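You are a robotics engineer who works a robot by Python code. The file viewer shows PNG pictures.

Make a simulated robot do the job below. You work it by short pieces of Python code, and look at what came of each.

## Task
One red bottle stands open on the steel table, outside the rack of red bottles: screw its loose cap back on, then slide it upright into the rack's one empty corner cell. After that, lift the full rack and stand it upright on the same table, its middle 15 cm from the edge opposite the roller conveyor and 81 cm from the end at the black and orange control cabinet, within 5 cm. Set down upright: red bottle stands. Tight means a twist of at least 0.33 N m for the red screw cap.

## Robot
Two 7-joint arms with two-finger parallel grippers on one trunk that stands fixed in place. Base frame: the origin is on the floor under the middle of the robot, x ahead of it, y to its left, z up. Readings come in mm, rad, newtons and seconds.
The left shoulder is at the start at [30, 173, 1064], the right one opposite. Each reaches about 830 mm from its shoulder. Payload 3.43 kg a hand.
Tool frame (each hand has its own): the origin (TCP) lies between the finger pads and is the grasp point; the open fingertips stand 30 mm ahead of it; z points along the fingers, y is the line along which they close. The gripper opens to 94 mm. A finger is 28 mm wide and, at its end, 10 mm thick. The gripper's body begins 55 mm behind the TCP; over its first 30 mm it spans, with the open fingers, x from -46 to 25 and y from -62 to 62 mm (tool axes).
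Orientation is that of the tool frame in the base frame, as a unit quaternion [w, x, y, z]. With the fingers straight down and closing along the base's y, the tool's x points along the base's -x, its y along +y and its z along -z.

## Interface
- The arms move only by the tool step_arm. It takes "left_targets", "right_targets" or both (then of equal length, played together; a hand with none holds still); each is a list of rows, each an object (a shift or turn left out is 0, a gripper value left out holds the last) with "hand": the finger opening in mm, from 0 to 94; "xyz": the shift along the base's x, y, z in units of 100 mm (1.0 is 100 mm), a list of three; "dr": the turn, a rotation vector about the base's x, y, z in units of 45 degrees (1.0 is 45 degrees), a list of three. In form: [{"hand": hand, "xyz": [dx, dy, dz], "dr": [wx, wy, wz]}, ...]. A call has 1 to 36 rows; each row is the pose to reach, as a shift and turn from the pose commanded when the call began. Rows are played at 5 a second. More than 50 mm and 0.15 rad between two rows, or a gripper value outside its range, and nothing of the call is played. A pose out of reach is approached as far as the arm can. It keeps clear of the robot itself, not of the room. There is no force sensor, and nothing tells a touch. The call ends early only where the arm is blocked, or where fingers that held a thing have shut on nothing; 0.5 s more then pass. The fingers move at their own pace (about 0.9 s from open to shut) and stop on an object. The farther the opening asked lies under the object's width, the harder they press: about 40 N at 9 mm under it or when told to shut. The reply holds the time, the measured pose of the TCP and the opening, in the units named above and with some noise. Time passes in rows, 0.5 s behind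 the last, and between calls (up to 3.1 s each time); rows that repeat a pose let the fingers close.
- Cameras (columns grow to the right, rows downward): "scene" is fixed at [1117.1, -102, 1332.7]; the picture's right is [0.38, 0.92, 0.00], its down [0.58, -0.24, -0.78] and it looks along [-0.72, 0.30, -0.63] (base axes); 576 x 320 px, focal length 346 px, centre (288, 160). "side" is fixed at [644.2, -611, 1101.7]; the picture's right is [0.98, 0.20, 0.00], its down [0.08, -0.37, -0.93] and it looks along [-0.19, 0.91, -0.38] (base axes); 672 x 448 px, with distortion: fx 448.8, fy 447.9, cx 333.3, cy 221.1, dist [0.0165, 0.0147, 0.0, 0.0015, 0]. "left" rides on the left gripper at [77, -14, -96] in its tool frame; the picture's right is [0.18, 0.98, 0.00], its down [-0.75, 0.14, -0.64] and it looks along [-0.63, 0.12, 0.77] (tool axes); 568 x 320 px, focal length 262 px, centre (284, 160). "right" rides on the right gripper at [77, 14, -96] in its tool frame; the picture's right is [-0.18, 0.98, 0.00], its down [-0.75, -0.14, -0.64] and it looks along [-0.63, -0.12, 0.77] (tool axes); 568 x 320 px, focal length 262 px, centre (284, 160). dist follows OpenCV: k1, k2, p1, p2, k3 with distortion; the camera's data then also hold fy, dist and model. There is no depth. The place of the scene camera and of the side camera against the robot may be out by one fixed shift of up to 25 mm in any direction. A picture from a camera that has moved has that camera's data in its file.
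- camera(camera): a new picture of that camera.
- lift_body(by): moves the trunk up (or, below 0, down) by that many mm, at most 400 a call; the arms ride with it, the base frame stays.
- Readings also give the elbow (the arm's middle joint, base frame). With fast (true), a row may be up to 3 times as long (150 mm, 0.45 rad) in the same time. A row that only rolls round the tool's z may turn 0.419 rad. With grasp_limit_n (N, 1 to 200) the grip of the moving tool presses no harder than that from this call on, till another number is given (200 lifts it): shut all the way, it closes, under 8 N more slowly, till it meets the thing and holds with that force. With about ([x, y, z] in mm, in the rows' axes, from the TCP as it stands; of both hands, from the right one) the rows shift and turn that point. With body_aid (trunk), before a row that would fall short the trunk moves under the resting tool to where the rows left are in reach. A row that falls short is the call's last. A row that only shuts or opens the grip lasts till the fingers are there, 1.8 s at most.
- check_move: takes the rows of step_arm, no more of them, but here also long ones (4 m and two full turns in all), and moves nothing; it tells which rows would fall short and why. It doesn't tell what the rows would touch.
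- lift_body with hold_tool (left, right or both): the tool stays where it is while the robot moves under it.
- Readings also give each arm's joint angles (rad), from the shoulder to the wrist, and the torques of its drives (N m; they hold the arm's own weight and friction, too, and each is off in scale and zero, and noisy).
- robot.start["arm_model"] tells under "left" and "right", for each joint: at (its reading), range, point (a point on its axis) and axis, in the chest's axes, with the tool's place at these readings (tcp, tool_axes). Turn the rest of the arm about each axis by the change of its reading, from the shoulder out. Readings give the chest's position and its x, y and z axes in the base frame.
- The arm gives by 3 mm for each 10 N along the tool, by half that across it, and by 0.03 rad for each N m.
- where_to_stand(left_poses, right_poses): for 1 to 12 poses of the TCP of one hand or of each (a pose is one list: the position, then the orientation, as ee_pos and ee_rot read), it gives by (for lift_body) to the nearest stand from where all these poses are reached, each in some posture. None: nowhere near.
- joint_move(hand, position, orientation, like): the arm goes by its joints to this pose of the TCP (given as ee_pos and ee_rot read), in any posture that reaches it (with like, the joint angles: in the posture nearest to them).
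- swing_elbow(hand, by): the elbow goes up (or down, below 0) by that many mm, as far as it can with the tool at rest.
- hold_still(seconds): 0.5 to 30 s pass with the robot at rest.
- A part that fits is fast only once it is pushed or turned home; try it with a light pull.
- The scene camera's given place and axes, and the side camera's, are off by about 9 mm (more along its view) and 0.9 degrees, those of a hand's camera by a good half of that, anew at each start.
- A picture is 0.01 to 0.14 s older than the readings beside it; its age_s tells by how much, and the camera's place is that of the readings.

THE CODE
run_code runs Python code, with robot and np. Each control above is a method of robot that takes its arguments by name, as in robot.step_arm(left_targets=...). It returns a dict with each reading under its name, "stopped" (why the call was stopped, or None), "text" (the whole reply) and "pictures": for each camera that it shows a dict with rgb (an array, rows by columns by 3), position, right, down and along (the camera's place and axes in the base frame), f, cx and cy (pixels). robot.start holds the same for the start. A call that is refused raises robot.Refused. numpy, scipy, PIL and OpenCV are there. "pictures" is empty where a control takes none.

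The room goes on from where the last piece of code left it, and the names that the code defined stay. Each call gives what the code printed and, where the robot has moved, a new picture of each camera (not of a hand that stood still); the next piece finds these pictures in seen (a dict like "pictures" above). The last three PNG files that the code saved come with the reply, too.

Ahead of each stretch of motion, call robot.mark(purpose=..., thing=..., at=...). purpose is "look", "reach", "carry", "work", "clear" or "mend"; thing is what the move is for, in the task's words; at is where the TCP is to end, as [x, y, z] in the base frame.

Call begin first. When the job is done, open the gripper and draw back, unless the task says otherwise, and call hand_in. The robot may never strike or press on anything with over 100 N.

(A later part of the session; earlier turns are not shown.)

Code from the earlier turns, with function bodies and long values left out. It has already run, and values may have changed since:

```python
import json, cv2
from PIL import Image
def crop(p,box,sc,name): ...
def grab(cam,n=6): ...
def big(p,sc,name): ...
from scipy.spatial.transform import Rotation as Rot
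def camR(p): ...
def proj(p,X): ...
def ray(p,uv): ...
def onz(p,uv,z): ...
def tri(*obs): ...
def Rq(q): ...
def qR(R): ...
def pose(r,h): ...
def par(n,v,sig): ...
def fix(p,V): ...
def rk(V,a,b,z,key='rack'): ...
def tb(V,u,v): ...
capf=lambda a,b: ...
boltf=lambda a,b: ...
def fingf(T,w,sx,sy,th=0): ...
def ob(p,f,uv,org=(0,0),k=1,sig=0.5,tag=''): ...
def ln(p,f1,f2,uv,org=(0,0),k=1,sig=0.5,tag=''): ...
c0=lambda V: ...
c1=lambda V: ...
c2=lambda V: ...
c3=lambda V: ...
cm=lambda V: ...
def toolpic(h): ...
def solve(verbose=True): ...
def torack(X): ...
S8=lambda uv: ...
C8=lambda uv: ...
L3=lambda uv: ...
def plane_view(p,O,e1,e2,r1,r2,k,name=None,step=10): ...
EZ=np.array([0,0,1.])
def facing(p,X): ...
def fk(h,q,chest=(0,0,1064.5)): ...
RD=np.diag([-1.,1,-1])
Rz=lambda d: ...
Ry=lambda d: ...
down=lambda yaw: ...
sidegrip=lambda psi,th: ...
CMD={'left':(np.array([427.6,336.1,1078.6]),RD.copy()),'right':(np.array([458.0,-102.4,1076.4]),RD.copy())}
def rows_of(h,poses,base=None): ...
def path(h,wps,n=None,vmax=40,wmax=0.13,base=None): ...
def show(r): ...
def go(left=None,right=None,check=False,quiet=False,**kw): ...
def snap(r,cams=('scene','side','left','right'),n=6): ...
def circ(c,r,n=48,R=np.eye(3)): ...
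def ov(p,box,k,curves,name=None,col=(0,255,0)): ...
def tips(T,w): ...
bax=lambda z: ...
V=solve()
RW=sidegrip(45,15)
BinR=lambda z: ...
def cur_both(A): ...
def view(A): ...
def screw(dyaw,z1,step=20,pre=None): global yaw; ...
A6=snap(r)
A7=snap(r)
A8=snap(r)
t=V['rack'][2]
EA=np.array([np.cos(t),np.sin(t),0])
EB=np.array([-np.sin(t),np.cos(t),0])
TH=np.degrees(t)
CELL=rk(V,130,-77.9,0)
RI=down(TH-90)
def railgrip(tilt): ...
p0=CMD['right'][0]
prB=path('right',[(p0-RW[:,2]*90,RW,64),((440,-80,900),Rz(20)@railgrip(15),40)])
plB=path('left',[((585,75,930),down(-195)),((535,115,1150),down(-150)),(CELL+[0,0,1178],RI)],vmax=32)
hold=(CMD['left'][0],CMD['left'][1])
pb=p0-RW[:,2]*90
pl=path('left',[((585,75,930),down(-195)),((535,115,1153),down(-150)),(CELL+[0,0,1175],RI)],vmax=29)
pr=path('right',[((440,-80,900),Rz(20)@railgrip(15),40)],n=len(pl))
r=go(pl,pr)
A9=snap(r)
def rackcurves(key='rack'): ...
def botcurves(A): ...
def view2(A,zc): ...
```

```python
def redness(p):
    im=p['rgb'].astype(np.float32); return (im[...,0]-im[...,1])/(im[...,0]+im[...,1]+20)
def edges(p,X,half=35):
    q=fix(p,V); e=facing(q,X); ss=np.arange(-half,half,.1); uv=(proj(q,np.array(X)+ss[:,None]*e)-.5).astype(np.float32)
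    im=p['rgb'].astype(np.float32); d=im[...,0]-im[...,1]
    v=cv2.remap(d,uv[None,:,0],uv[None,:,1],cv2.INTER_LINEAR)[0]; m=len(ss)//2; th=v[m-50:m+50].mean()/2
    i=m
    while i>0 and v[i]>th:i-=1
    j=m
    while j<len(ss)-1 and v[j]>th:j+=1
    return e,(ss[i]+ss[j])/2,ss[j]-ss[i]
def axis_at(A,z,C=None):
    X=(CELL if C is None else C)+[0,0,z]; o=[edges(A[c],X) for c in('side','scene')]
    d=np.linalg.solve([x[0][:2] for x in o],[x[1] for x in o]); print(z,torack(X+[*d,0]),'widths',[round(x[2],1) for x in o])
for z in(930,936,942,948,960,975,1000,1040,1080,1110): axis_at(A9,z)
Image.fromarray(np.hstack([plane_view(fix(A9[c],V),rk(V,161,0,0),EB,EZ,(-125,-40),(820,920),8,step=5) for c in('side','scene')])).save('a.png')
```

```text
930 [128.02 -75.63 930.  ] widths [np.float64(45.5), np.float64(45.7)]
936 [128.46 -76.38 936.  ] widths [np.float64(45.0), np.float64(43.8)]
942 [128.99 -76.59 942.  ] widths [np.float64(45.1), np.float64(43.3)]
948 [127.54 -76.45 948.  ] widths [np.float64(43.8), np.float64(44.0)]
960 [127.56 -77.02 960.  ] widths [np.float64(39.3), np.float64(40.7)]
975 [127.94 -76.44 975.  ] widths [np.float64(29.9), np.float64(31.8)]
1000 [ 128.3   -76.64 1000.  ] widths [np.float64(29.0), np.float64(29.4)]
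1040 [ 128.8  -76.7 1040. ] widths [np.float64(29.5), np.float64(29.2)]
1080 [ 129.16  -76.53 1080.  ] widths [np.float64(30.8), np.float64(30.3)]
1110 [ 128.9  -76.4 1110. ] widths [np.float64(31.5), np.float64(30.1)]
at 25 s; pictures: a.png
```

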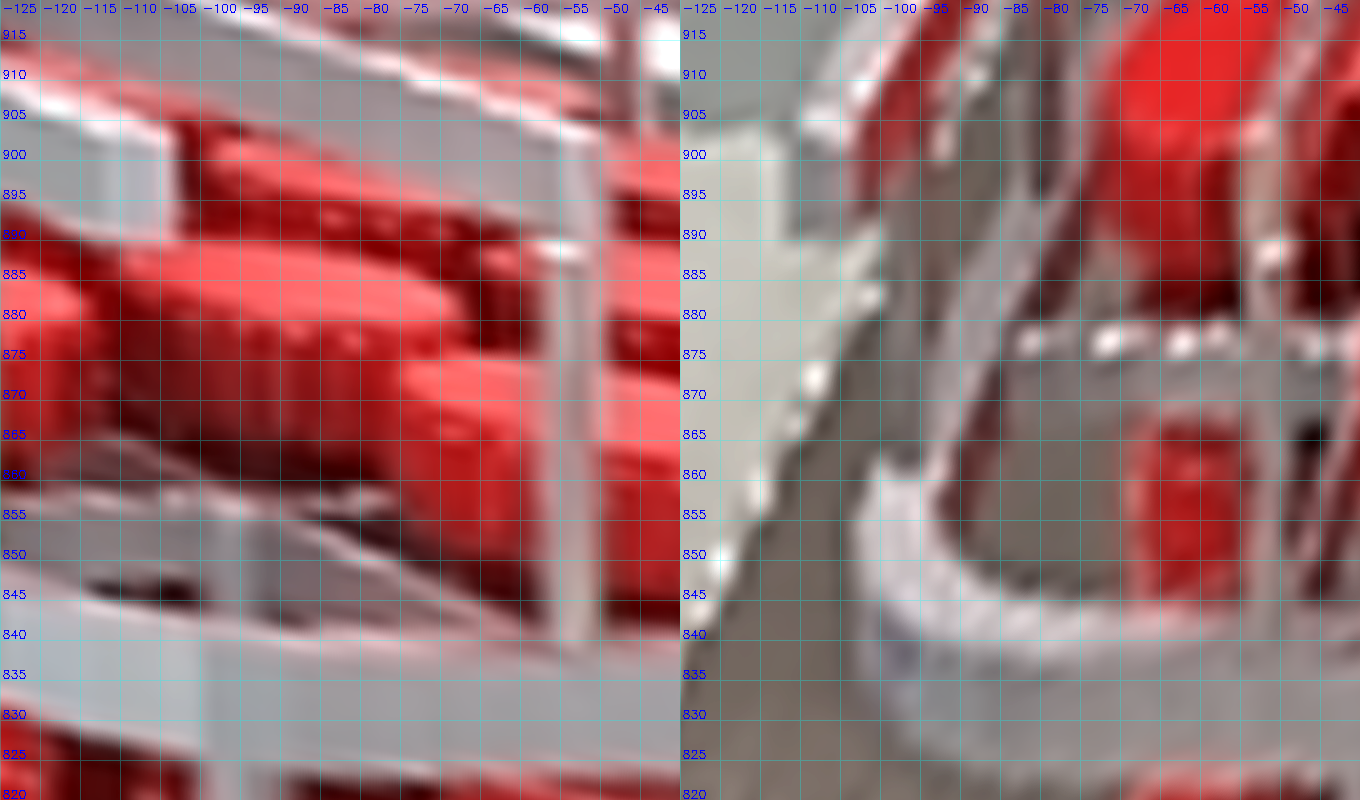

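```python
C2=CELL+1.1*EA-2.1*EB
robot.mark(purpose='carry',thing="red bottle: slide it upright into the rack's empty corner cell",at=(C2+[0,0,878]).tolist())
r=go([(C2+[0,0,z],RI) for z in(1172,1166,1158,1149,1138,1125,1112,1101,1092,1085)])
A10=snap(r,('scene','side','left')); view2(A10,860); print(torack(A10['T']['left'][0]))
for z in(930,960,1000,1030): axis_at(A10,z)
```

```text
t 27.6 stopped None chest [-0.3, -0.5, 1064.6]
left [ 518.9  219.  1085.2] err [0.58 0.88 0.2 ] rot err [0.0, 0.0, -0.0036] w 37.6 
   q [0.29, 0.579, 0.586, 1.281, -0.648, 1.477, -2.03] tau [-5.62, -14.33, 4.61, -4.26, -0.04, 0.0, -0.01] elbow [228.0, 298.7, 1290.5]
right [439.4 -79.8 900.1] err [-0.6  0.2  0.1] rot err [-0.0035, 0.0055, -0.0056] w 40.4 
   q [-0.895, 0.763, -0.714, 2.053, -0.11, 0.393, 0.853] tau [-4.09, -12.33, -1.92, -3.6, -0.09, -0.04, 0.15] elbow [200.3, -82.7, 1325.2]
left read [array([ 518.9,  219. , 1085.2]), array([ 517.16,  218.37, 1085.4 ])] fk [ 517.88  218.81 1085.27] rots [[0.0, 0.0, -0.0036], [-0.0024, -0.0013, -0.0011], [-0.0033, -0.0003, -0.0021]]
right read [array([439.4, -79.8, 900.1])] fk [439.05 -79.86 899.8 ] rots [[-0.0035, 0.0055, -0.0056], [-0.0023, 0.0053, -0.0037]]
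[ 130.49  -79.81 1085.3 ]
930 [130.9  -77.57 930.  ] widths [np.float64(32.2), np.float64(32.1)]
960 [130.3  -78.12 960.  ] widths [np.float64(30.2), np.float64(32.0)]
1000 [ 130.9   -77.94 1000.  ] widths [np.float64(29.2), np.float64(29.8)]
1030 [ 131.09  -78.14 1030.  ] widths [np.float64(29.9), np.float64(29.3)]
at 28 s; pictures: scene, left, side, a.png
```

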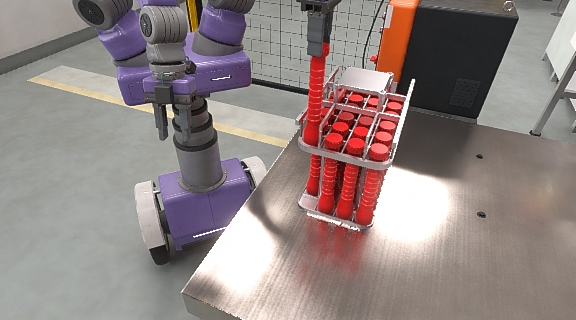

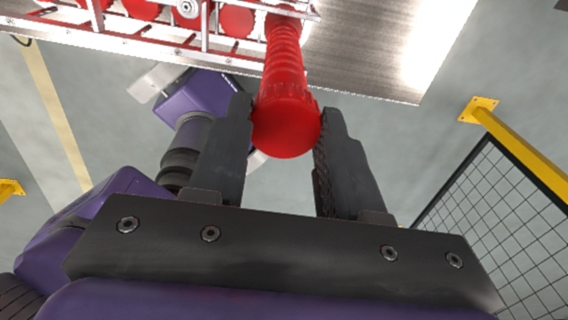

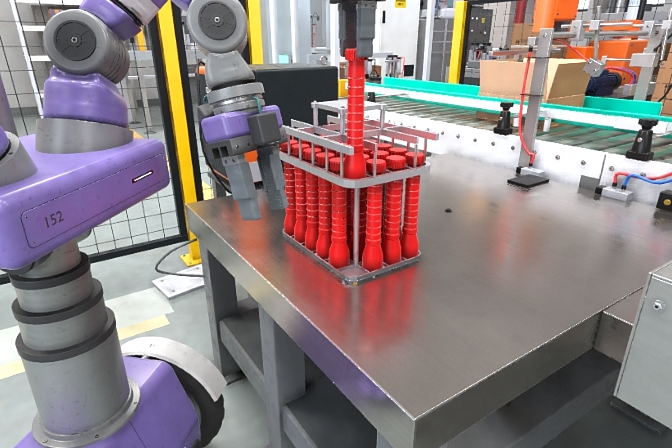

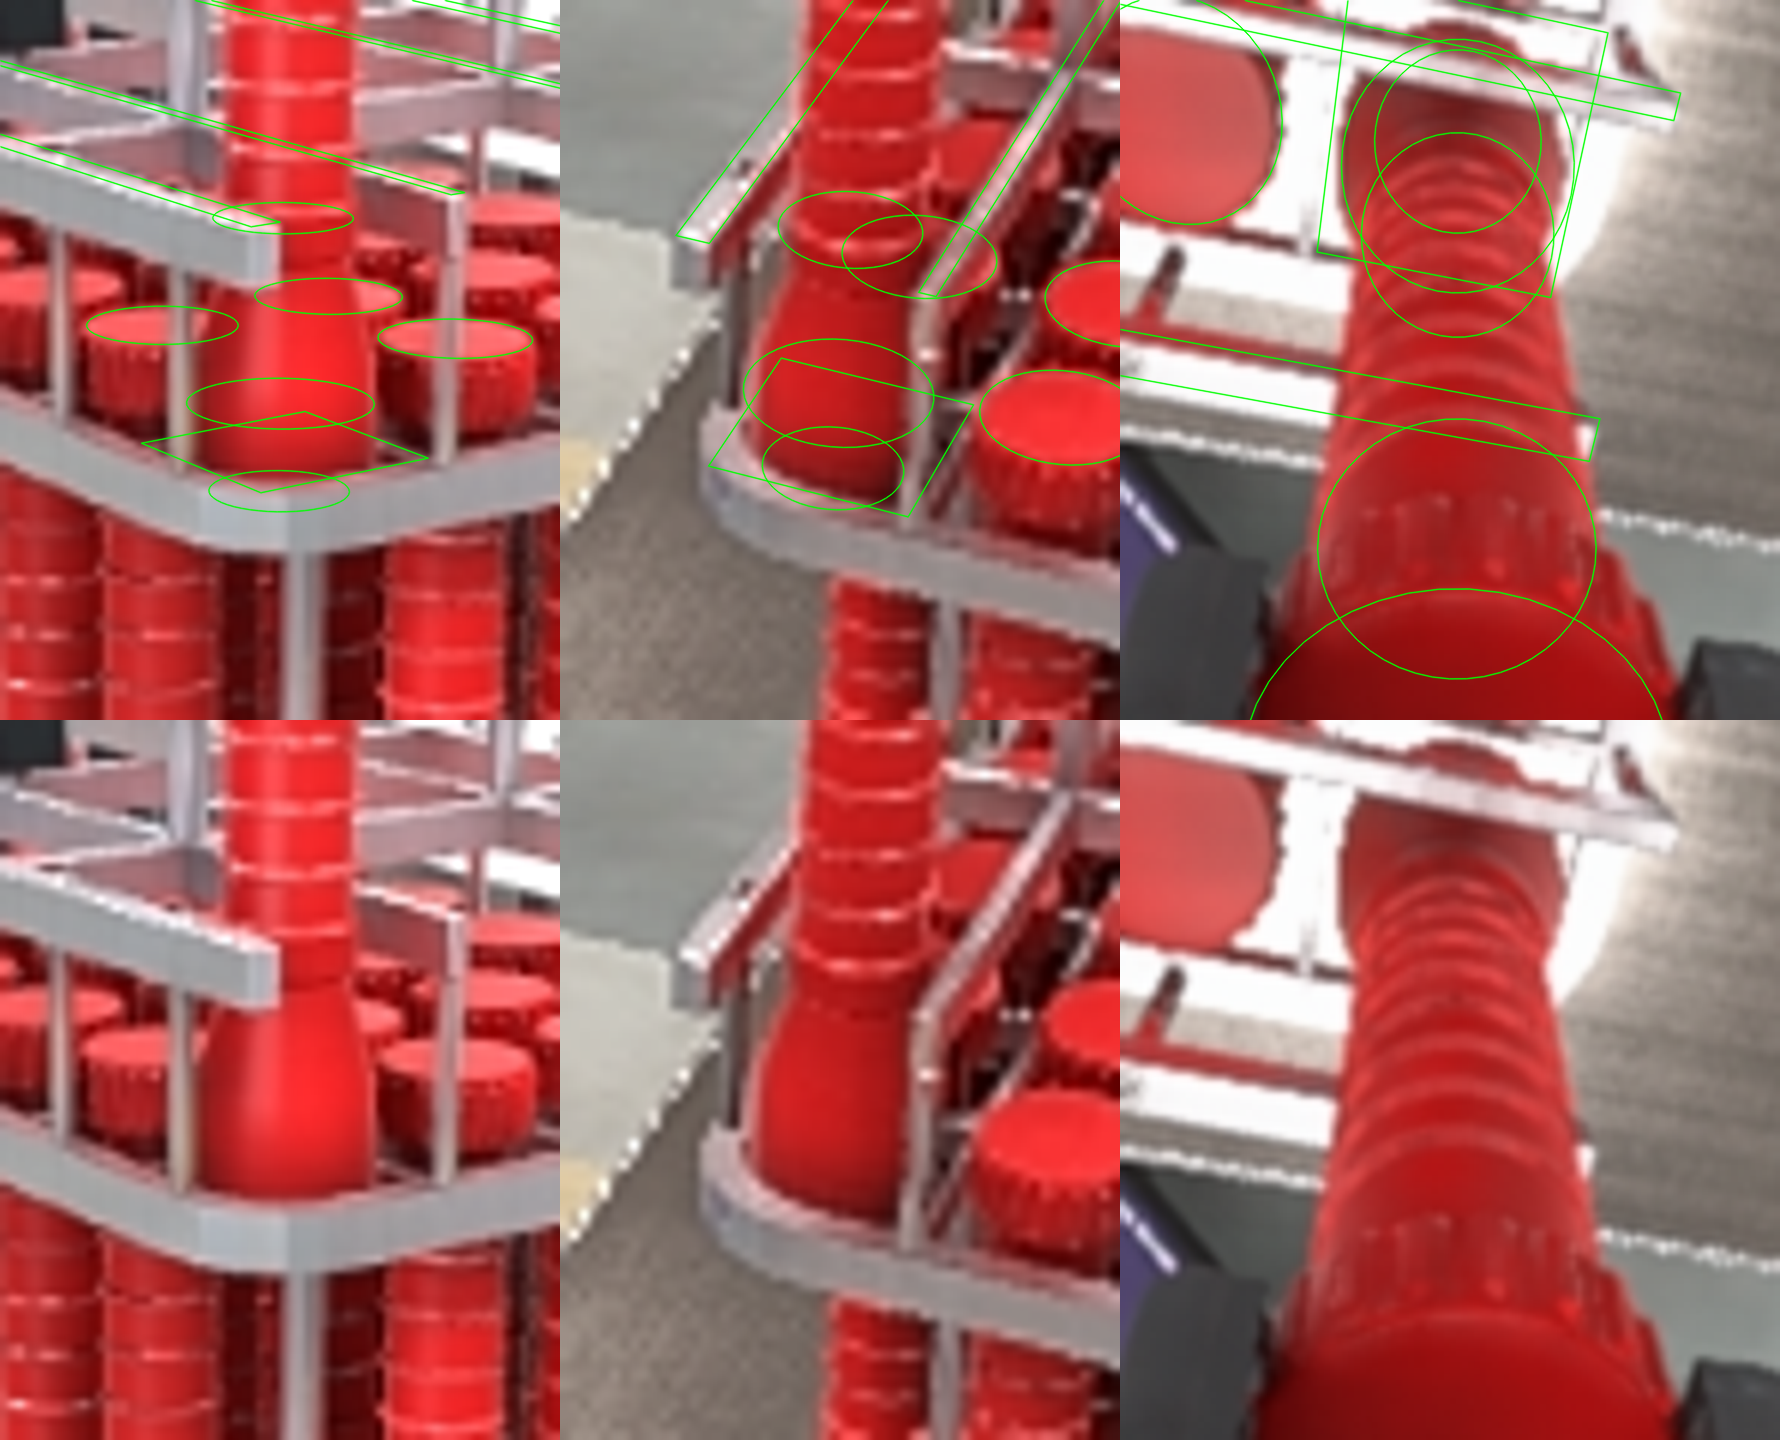

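```python
RI2=Rot.from_rotvec(EB*0.007).as_matrix()@RI
print('foot shift',(RI2[:,2]*256)@EA)
C3=C2+1.6*EA
zs=[1076,1062,1045,1023,997,970,945,924,908,897,889,883,879.5,877.3]
pl=[]
for z in zs:
    u=np.clip((1030-z)/110,0,1); pl.append((C2+u*1.6*EA+[0,0,z],Rot.from_rotvec(EB*0.007*u).as_matrix()@RI))
r=go(pl)
A11=snap(r,('scene','side','left')); view2(A11,860); print(torack(A11['T']['left'][0]))
Image.fromarray(np.hstack([ov(A11['side'],(310,215,400,295),8,botcurves(A11)),ov(A11['scene'],(285,165,365,245),8,[])])).save('b.png')
```

```text
foot shift -1.7919853653691884
t 30.6 stopped None chest [-0.3, -0.4, 1065.0]
left [518.7 217.3 877.4] err [-0.75  0.32  0.1 ] rot err [0.0027, 0.0026, -0.0036] w 37.6 
   q [0.377, 0.819, 0.464, 1.552, -0.85, 1.012, -1.873] tau [-6.13, -15.45, 4.92, -3.18, -0.06, -0.01, -0.02] elbow [275.1, 317.6, 1222.0]
right [439.4 -79.7 900.1] err [-0.6  0.3  0.1] rot err [-0.0035, 0.0055, -0.0056] w 40.4 
   q [-0.894, 0.763, -0.714, 2.053, -0.11, 0.391, 0.853] tau [-3.95, -12.31, -1.99, -3.69, -0.1, -0.09, 0.18] elbow [200.3, -82.7, 1325.2]
left read [array([518.7, 217.3, 877.4]), array([518.25, 217.05, 877.82])] fk [518.9  217.33 877.55] rots [[0.0027, 0.0026, -0.0036], [0.0035, 0.0007, -0.0019], [0.0027, 0.0009, -0.004]]
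right read [array([439.4, -79.7, 900.1])] fk [439.45 -79.97 900.13] rots [[-0.0035, 0.0055, -0.0056], [-0.0016, 0.0039, -0.0042]]
[131.87 -80.56 877.61]
at 31 s; pictures: scene, left, side, a.png, b.png
```

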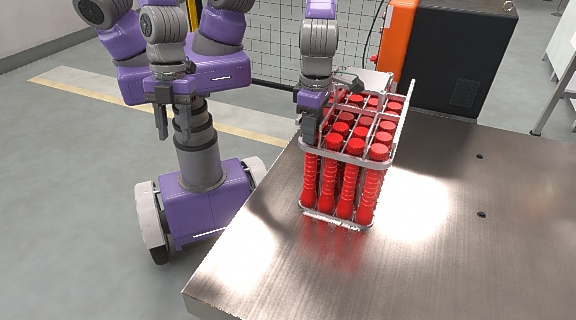

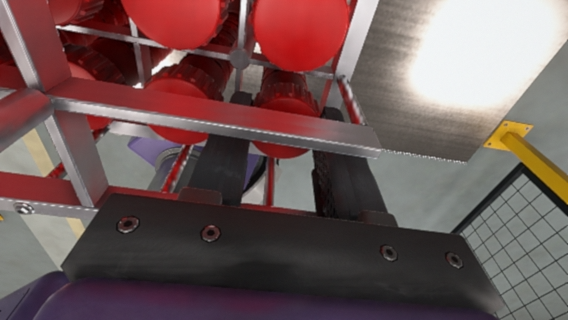

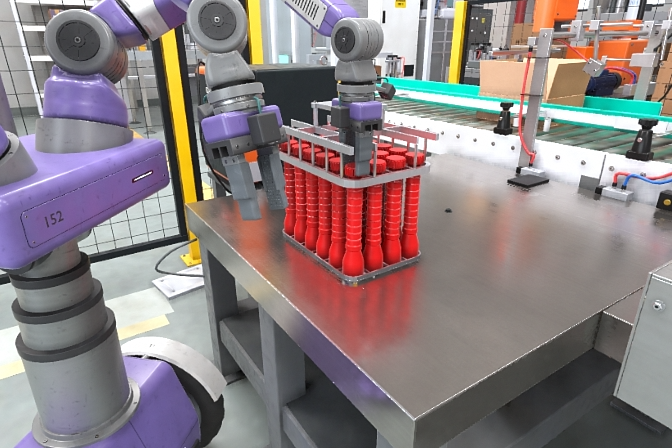

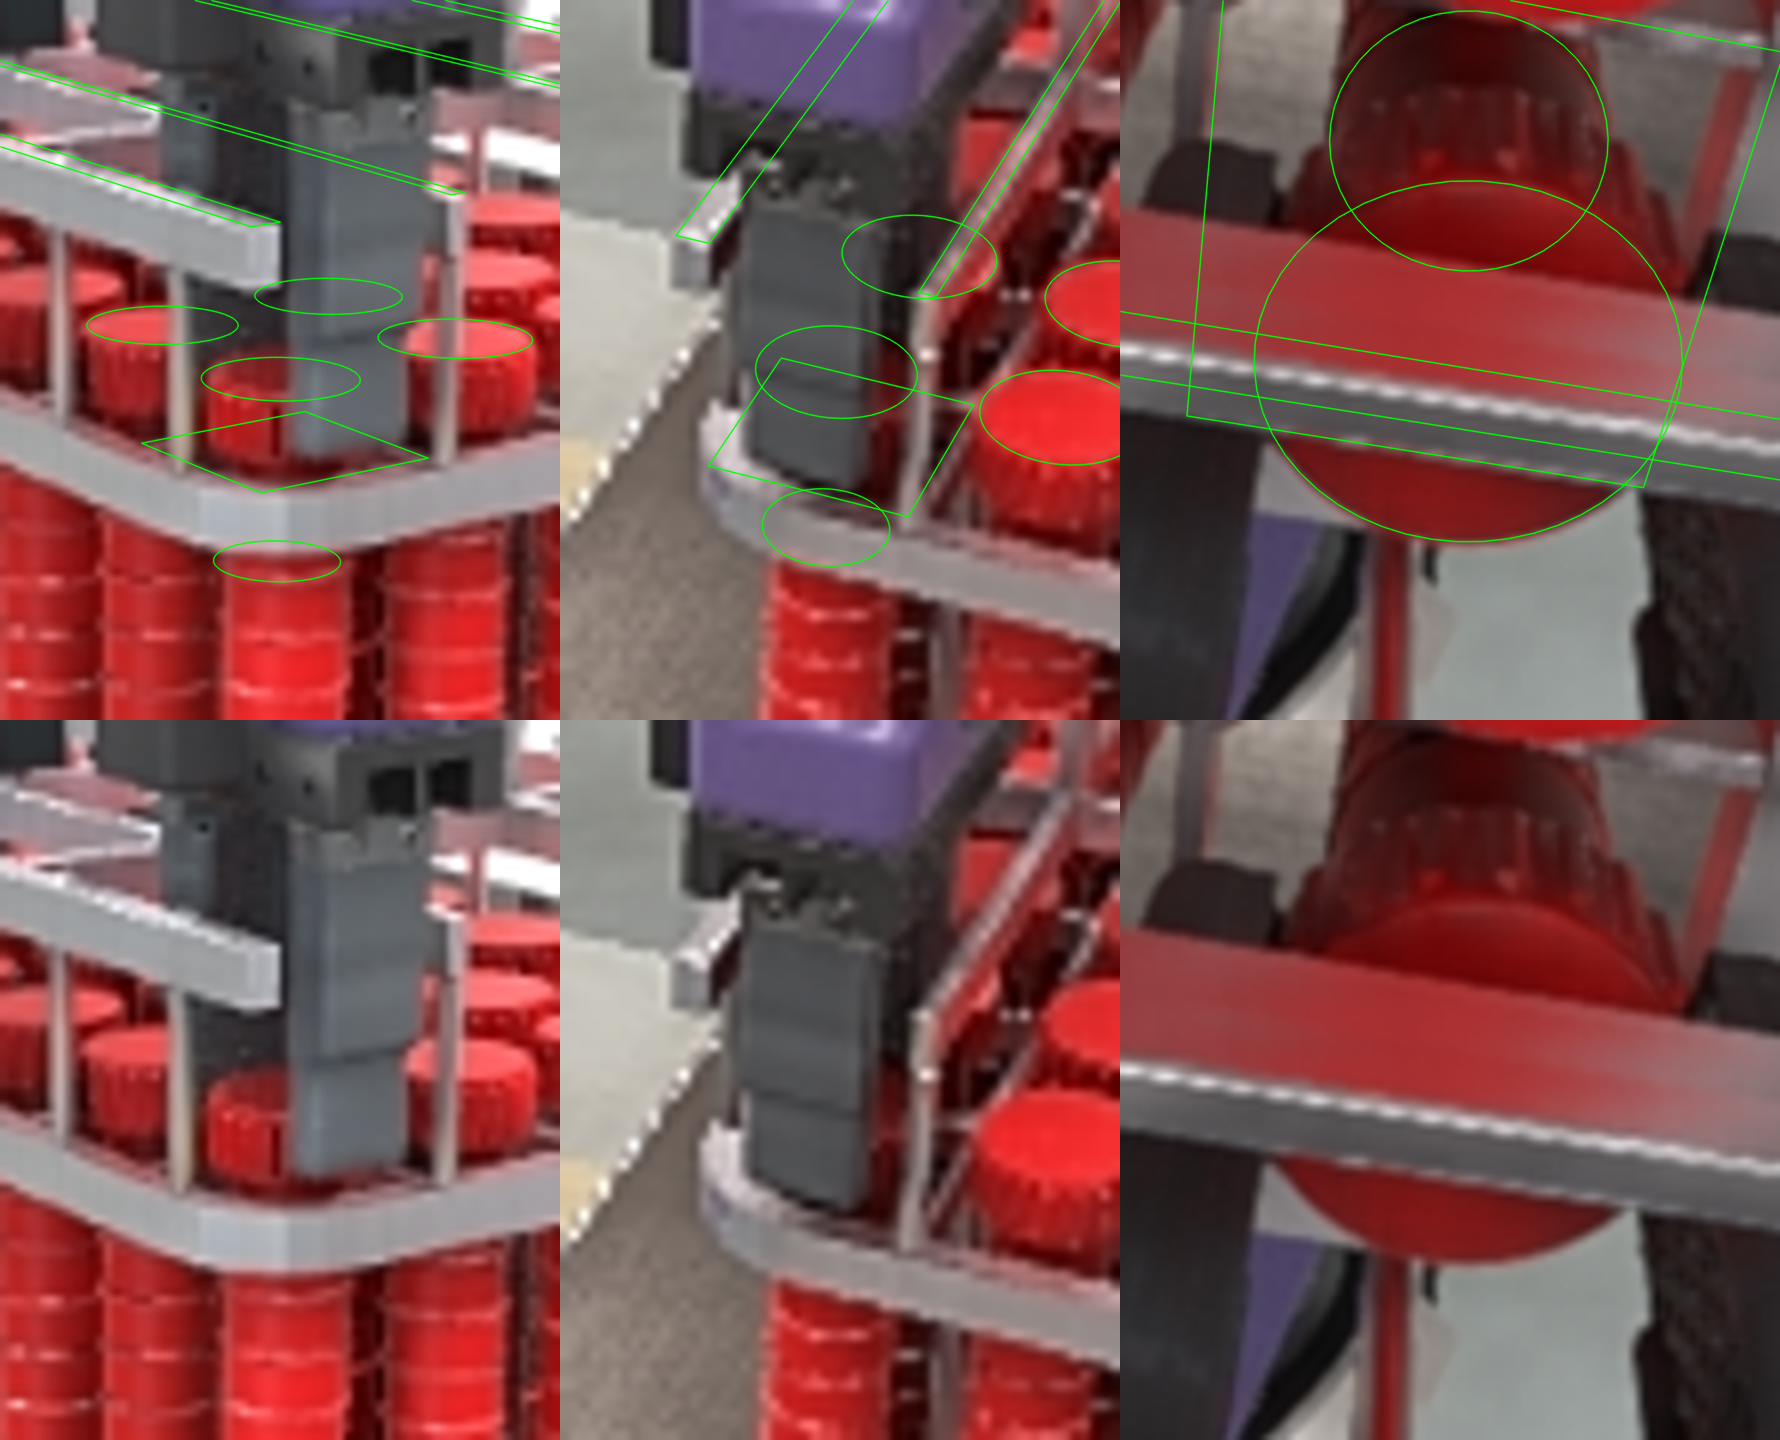

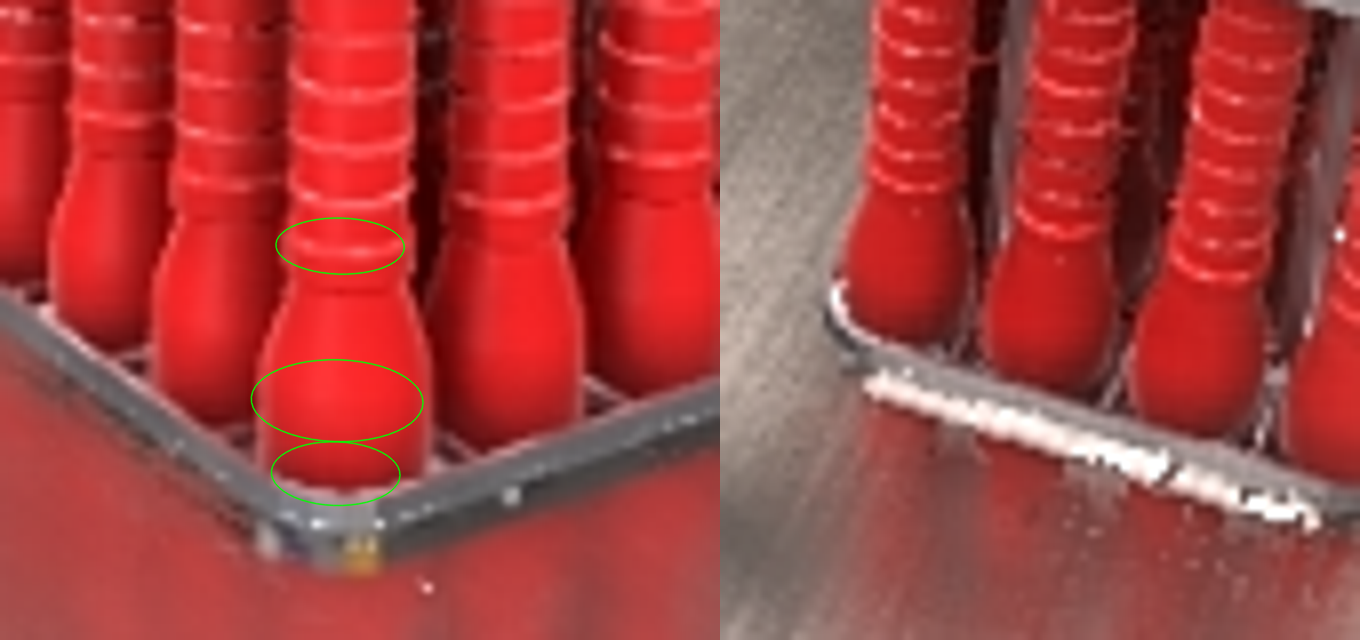

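```python
RR=railgrip(15)
GL=rk(V,-118,107,905); GRt=rk(V,118,-107,905)
pz=C3+[0,0,875.8]
pl1=[(pz,RI2),(pz,RI2,44)]+[(C3+[0,0,z],RI2) for z in(882,896,918,942,960)]
base=(pl1[-1][0],RI2)
pl2=path('left',[(rk(V,105,-55,1020),down(TH-72)),(rk(V,-95,85,1015),Rz(-12)@railgrip(12)),(GL-RR[:,2]*55,RR)],base=base)
pr2=path('right',[(rk(V,215,-290,965),Rz(10)@RR),(rk(V,118,-135,975),RR),(GRt-RR[:,2]*55,RR)],n=len(pl2))
for a,b in zip(pl2,pr2): print(torack(a[0]),torack(b[0]),round(np.linalg.norm(a[0]-b[0])))
c=go(pl1+pl2,[CMD['right']]*len(pl1)+pr2,check=True)
assert 'every row' in c['text']
robot.mark(purpose='clear',thing='red bottle in the corner cell',at=pl1[-1][0].tolist())
r=go(pl1)
A12=snap(r,('scene','side','left'))
Image.fromarray(np.hstack([ov(A12['side'],(300,110,420,295),6,[]),ov(A12['scene'],(280,65,400,250),6,[])])).save('b.png')
```

```text
[129.83 -77.2  970.19] [ 281.32 -342.63  906.65] 312
[123.4  -71.26 991.37] [ 269.97 -335.69  919.91] 311
[ 111.99  -61.15 1015.73] [ 253.4  -323.97  938.53] 308
[  98.07  -49.08 1019.99] [ 237.25 -310.78  953.69] 304
[  80.04  -34.73 1019.91] [ 221.35 -296.21  963.23] 303
[  58.43  -18.6  1019.73] [ 205.67 -279.98  966.56] 305
[  34.22   -1.26 1019.42] [ 190.64 -260.89  968.89] 307
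[   8.36   16.71 1018.96] [ 176.27 -239.55  970.86] 310
[ -18.18   34.73 1018.32] [ 162.54 -216.76  972.45] 313
[ -44.44   52.21 1017.5 ] [ 149.43 -193.3   973.66] 316
[ -69.47   68.59 1016.46] [ 136.9  -169.99  974.49] 318
[ -92.29   83.27 1015.18] [ 124.92 -147.61  974.93] 320
[-112.75   95.82  996.86] [ 113.62 -126.86  972.81] 318
[-125.8   103.34  970.86] [ 106.97 -113.58  963.29] 318
[-132.24  107.    958.13] [ 103.76 -107.    958.13] 319
every row is in reach
t 32.8 stopped None chest [-0.3, -0.5, 1065.0]
left [518.4 216.  960.4] err [-1.05 -0.98  0.4 ] rot err [0.0027, 0.0026, -0.0036] w 43.7 
   q [0.353, 0.689, 0.524, 1.506, -0.75, 1.175, -1.93] tau [-6.17, -15.02, 4.95, -4.38, 0.03, 0.18, -0.11] elbow [251.5, 308.9, 1260.6]
right [439.4 -79.8 900.1] err [-0.6  0.2  0.1] rot err [-0.0035, 0.0055, -0.0056] w 40.4 
   q [-0.894, 0.763, -0.714, 2.053, -0.11, 0.391, 0.853] tau [-4.0, -12.6, -1.92, -3.55, -0.09, -0.06, 0.14] elbow [200.3, -82.7, 1325.2]
left read [array([518.4, 216. , 960.4]), array([517.74, 215.5 , 960.67])] fk [517.93 215.85 961.31] rots [[0.0027, 0.0026, -0.0036], [0.004, 0.0003, -0.0042], [0.0028, -0.0005, -0.0013]]
right read [array([439.4, -79.8, 900.1])] fk [439.45 -80.07 900.13] rots [[-0.0035, 0.0055, -0.0056], [-0.0016, 0.0039, -0.0042]]
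at 33 s; pictures: scene, left, side, b.png
```

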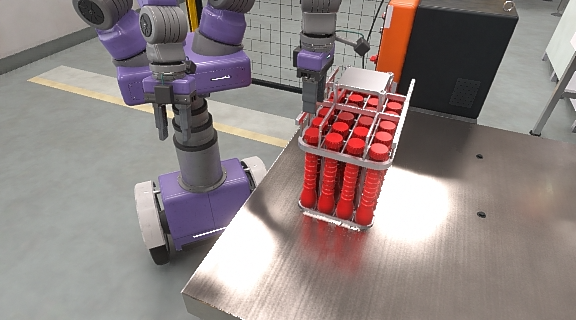

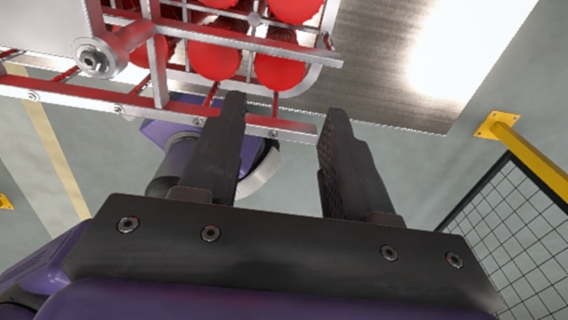

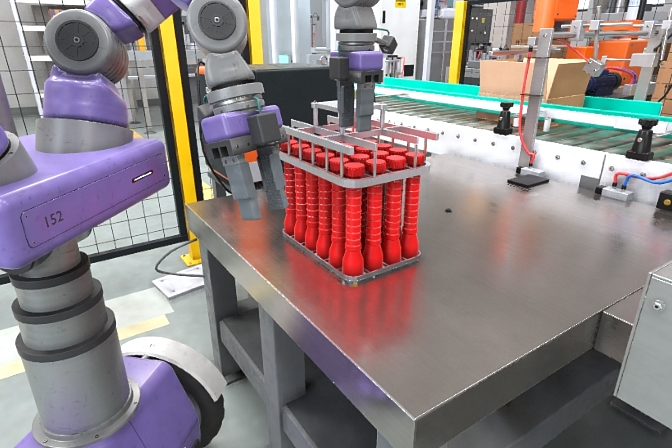

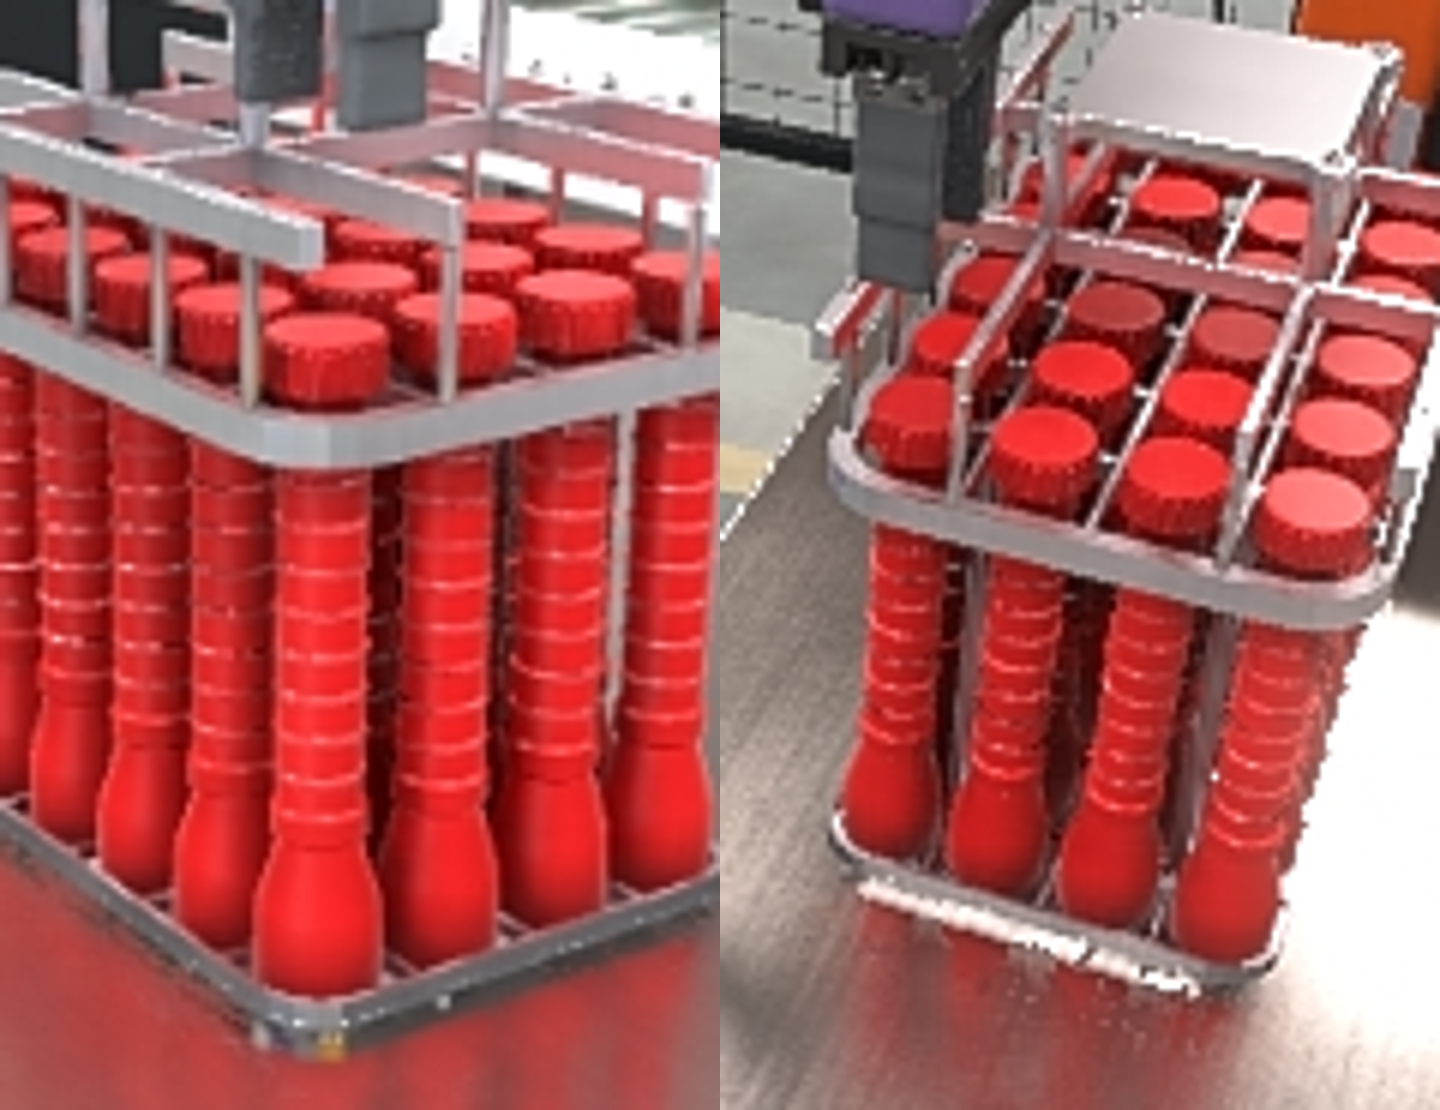

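```python
robot.mark(purpose='reach',thing='full rack, by its two outer top rails',at=GRt.tolist())
r=go(pl2,pr2)
A13=snap(r)
cur=rackcurves()+tips(A13['T']['left'],44)+tips(A13['T']['right'],40)+[GL,GRt]
Image.fromarray(np.hstack([ov(A13[c],(170,0,400,220),4,cur) for c in('left','right')])).save('a.png')
Image.fromarray(np.hstack([ov(A13['side'],(250,40,450,200),4,cur),ov(A13['scene'],(260,0,460,160),4,cur)])).save('b.png')
```

```text
t 36.3 stopped None chest [-0.3, -0.5, 1064.1]
left [464.2 536.9 955.5] err [-0.86  0.23 -2.63] rot err [0.0005, 0.0011, 0.0011] w 43.7 
   q [0.885, 0.681, 0.326, 1.058, -0.236, 1.19, -1.41] tau [-5.33, -18.22, 3.19, -4.61, 0.12, -0.15, -0.05] elbow [185.6, 411.7, 1220.9]
right [480.4 215.9 959.5] err [ 0.5  -2.54  1.37] rot err [0.0032, 0.0061, -0.0036] w 40.4 
   q [-1.031, 1.374, -0.654, 0.77, 0.143, 1.33, 1.496] tau [-4.78, -21.79, -2.67, -4.84, -0.26, 0.05, 0.13] elbow [212.9, 60.8, 1188.6]
left read [array([464.2, 536.9, 955.5]), array([463.91, 538.04, 956.73])] fk [464.13 535.71 956.81] rots [[0.0005, 0.0011, 0.0011], [0.0013, 0.0012, 0.0011], [-0.0003, 0.0011, 0.0009]]
right read [array([480.4, 215.9, 959.5]), array([481.16, 216.64, 958.83])] fk [479.61 215.68 958.48] rots [[0.0032, 0.0061, -0.0036], [0.0039, 0.0025, -0.0042], [0.0027, 0.0036, -0.0038]]
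at 36 s; pictures: scene, right, left, side, a.png, b.png
```

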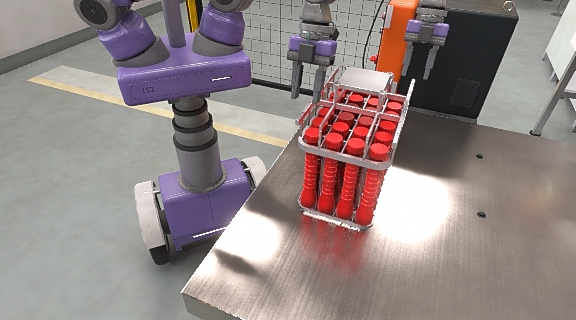

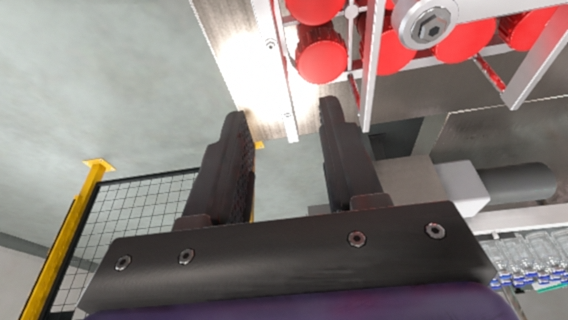

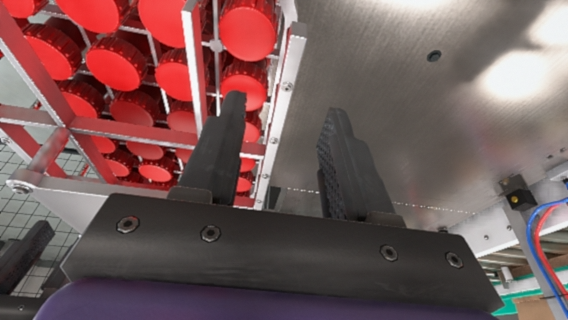

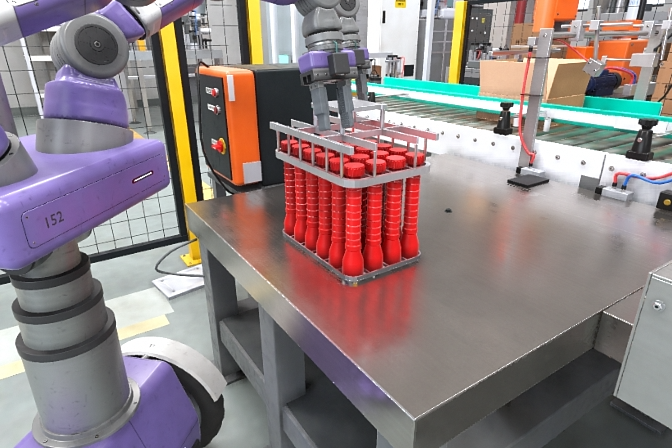

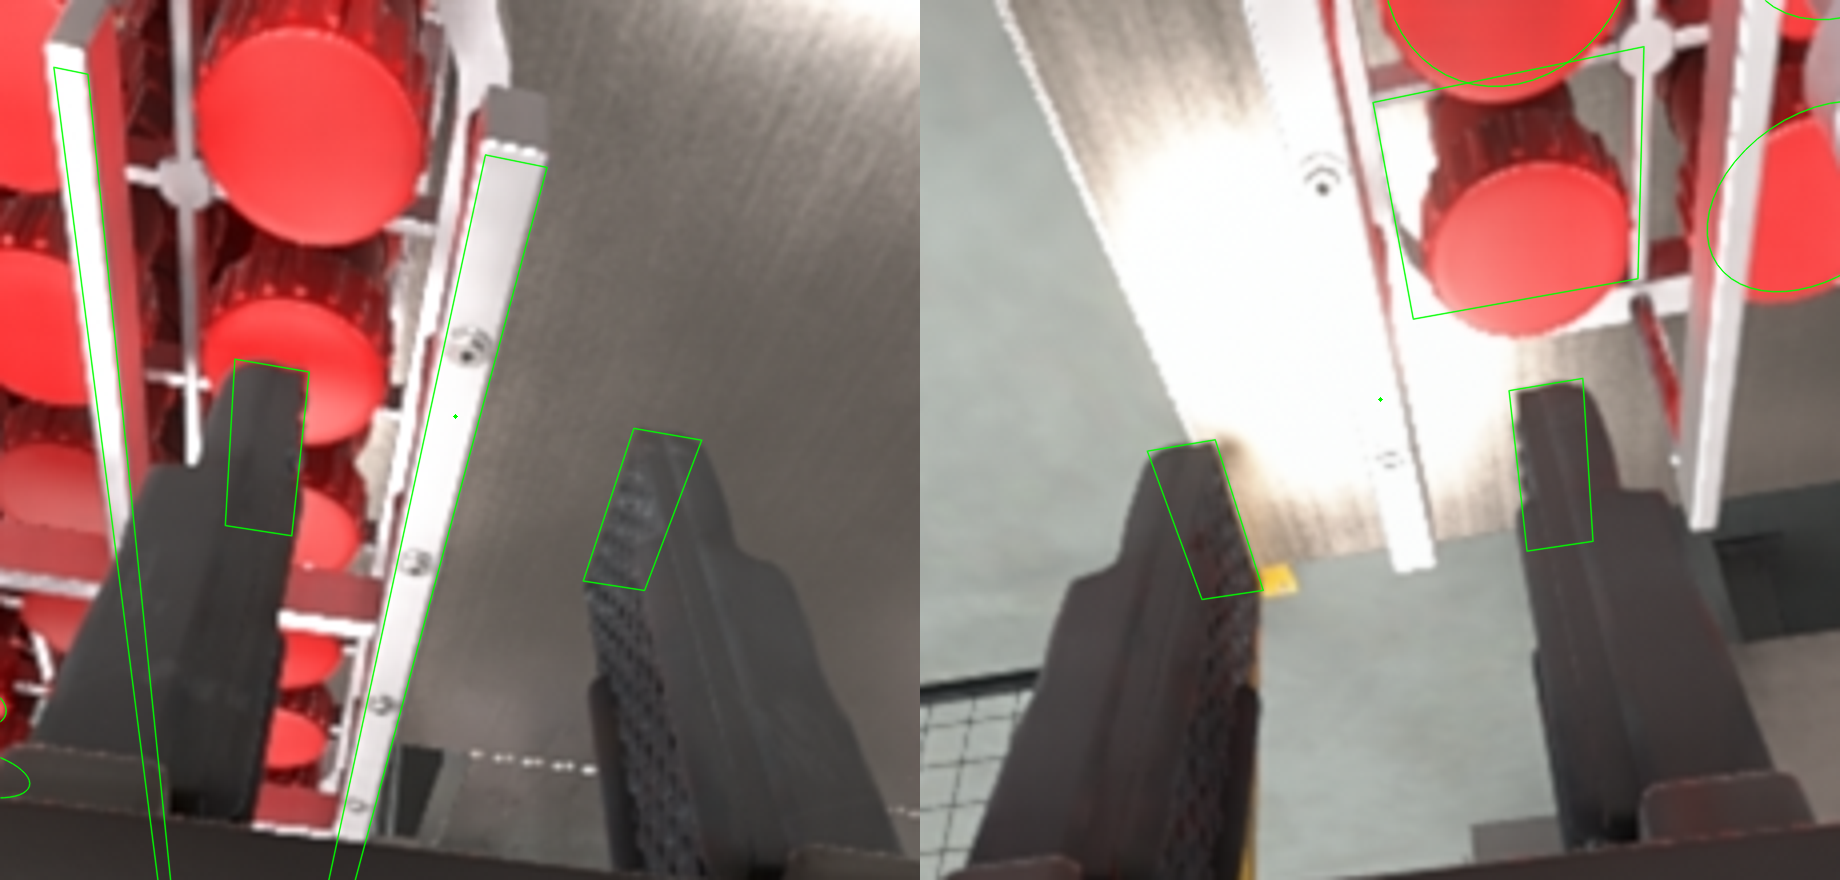

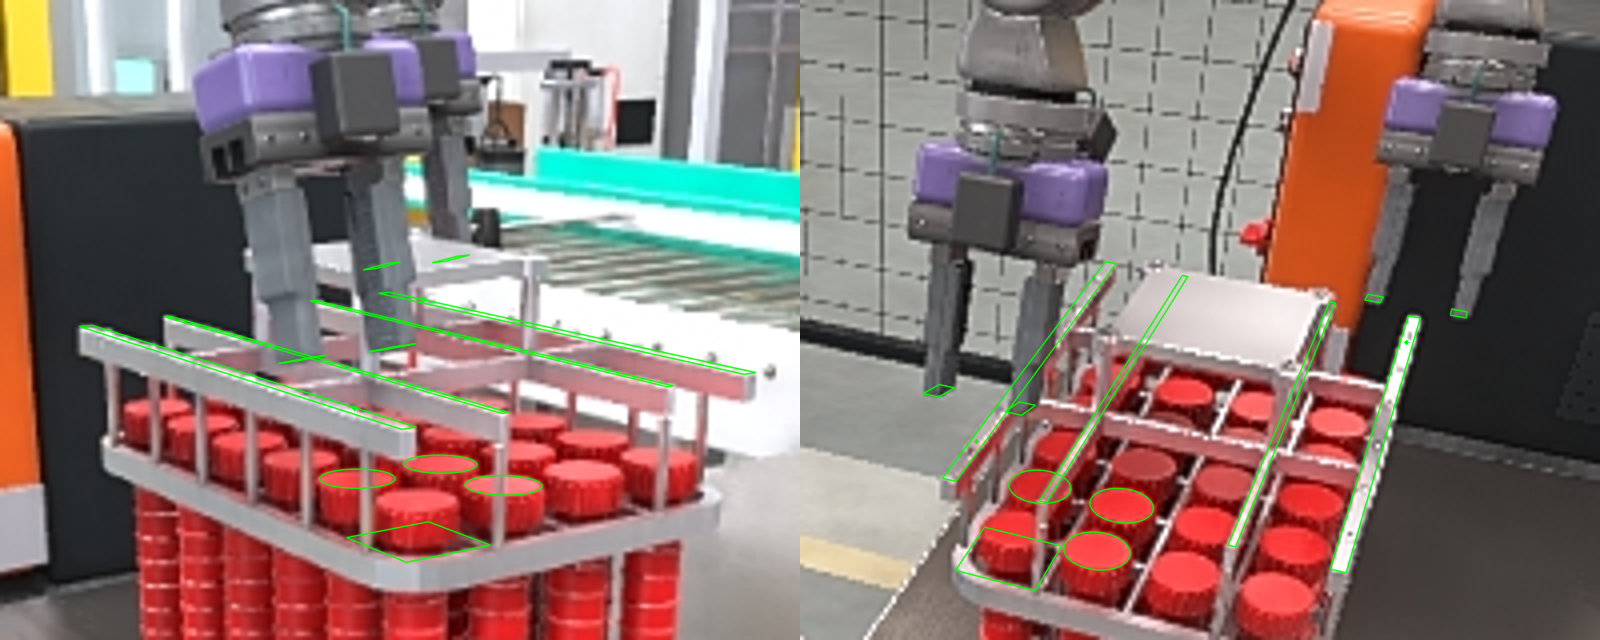

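```python
ds=[48,36,22,10,3,0]
pl=[(GL-RR[:,2]*d,RR,30 if d<30 else None) for d in ds]+[(GL,RR,0)]
pr=[(GRt-RR[:,2]*d,RR,30 if d<30 else None) for d in ds]+[(GRt,RR,0)]
r=go(pl,pr)
A14=snap(r)
cur=rackcurves()
Image.fromarray(np.hstack([ov(A14['side'],(250,40,450,200),4,cur),ov(A14['scene'],(260,0,460,160),4,cur)])).save('b.png')
TGT=tb(V,808,150); D=TGT-rk(V,0,0,TGT[2]); print(TGT,D)
up=np.array([0,0,45.])
c=go([(GL+up,RR),(GL+up+D,RR),(GL+D,RR)],[(GRt+up,RR),(GRt+up+D,RR),(GRt+D,RR)],check=True)
```

```text
t 38.8 stopped None chest [-0.5, -0.8, 1064.0]
left [473.9 525.9 903.7] err [-1.2  -0.68 -1.3 ] rot err [0.0005, 0.0011, 0.0011] w 13.5 
   q [0.874, 0.756, 0.307, 1.098, -0.253, 1.075, -1.398] tau [-5.06, -18.94, 3.61, -5.92, 0.17, -0.59, -0.09] elbow [197.0, 416.9, 1199.2]
right [489.8 207.2 904.3] err [-0.15 -1.15 -0.7 ] rot err [0.0042, 0.0035, -0.0033] w 13.5 
   q [-1.005, 1.429, -0.641, 0.833, 0.145, 1.204, 1.492] tau [-5.25, -21.7, -2.91, -5.61, -0.14, -0.36, 0.24] elbow [221.0, 61.1, 1168.5]
left read [array([473.9, 525.9, 903.7]), array([475.24, 526.44, 906.15])] fk [474.59 525.99 904.58] rots [[0.0005, 0.0011, 0.0011], [0.0023, 0.0014, 0.0002], [0.002, 0.0017, 0.0003]]
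right read [array([489.8, 207.2, 904.3]), array([489.14, 207.6 , 905.11])] fk [489.17 206.94 905.37] rots [[0.0042, 0.0035, -0.0033], [0.0038, 0.0031, -0.0014], [0.0027, 0.0007, -0.0014]]
[624.4   98.89 619.93] [ 141.87 -268.58    0.  ]
every row is in reach
at 39 s; pictures: scene, right, left, side, b.png
```

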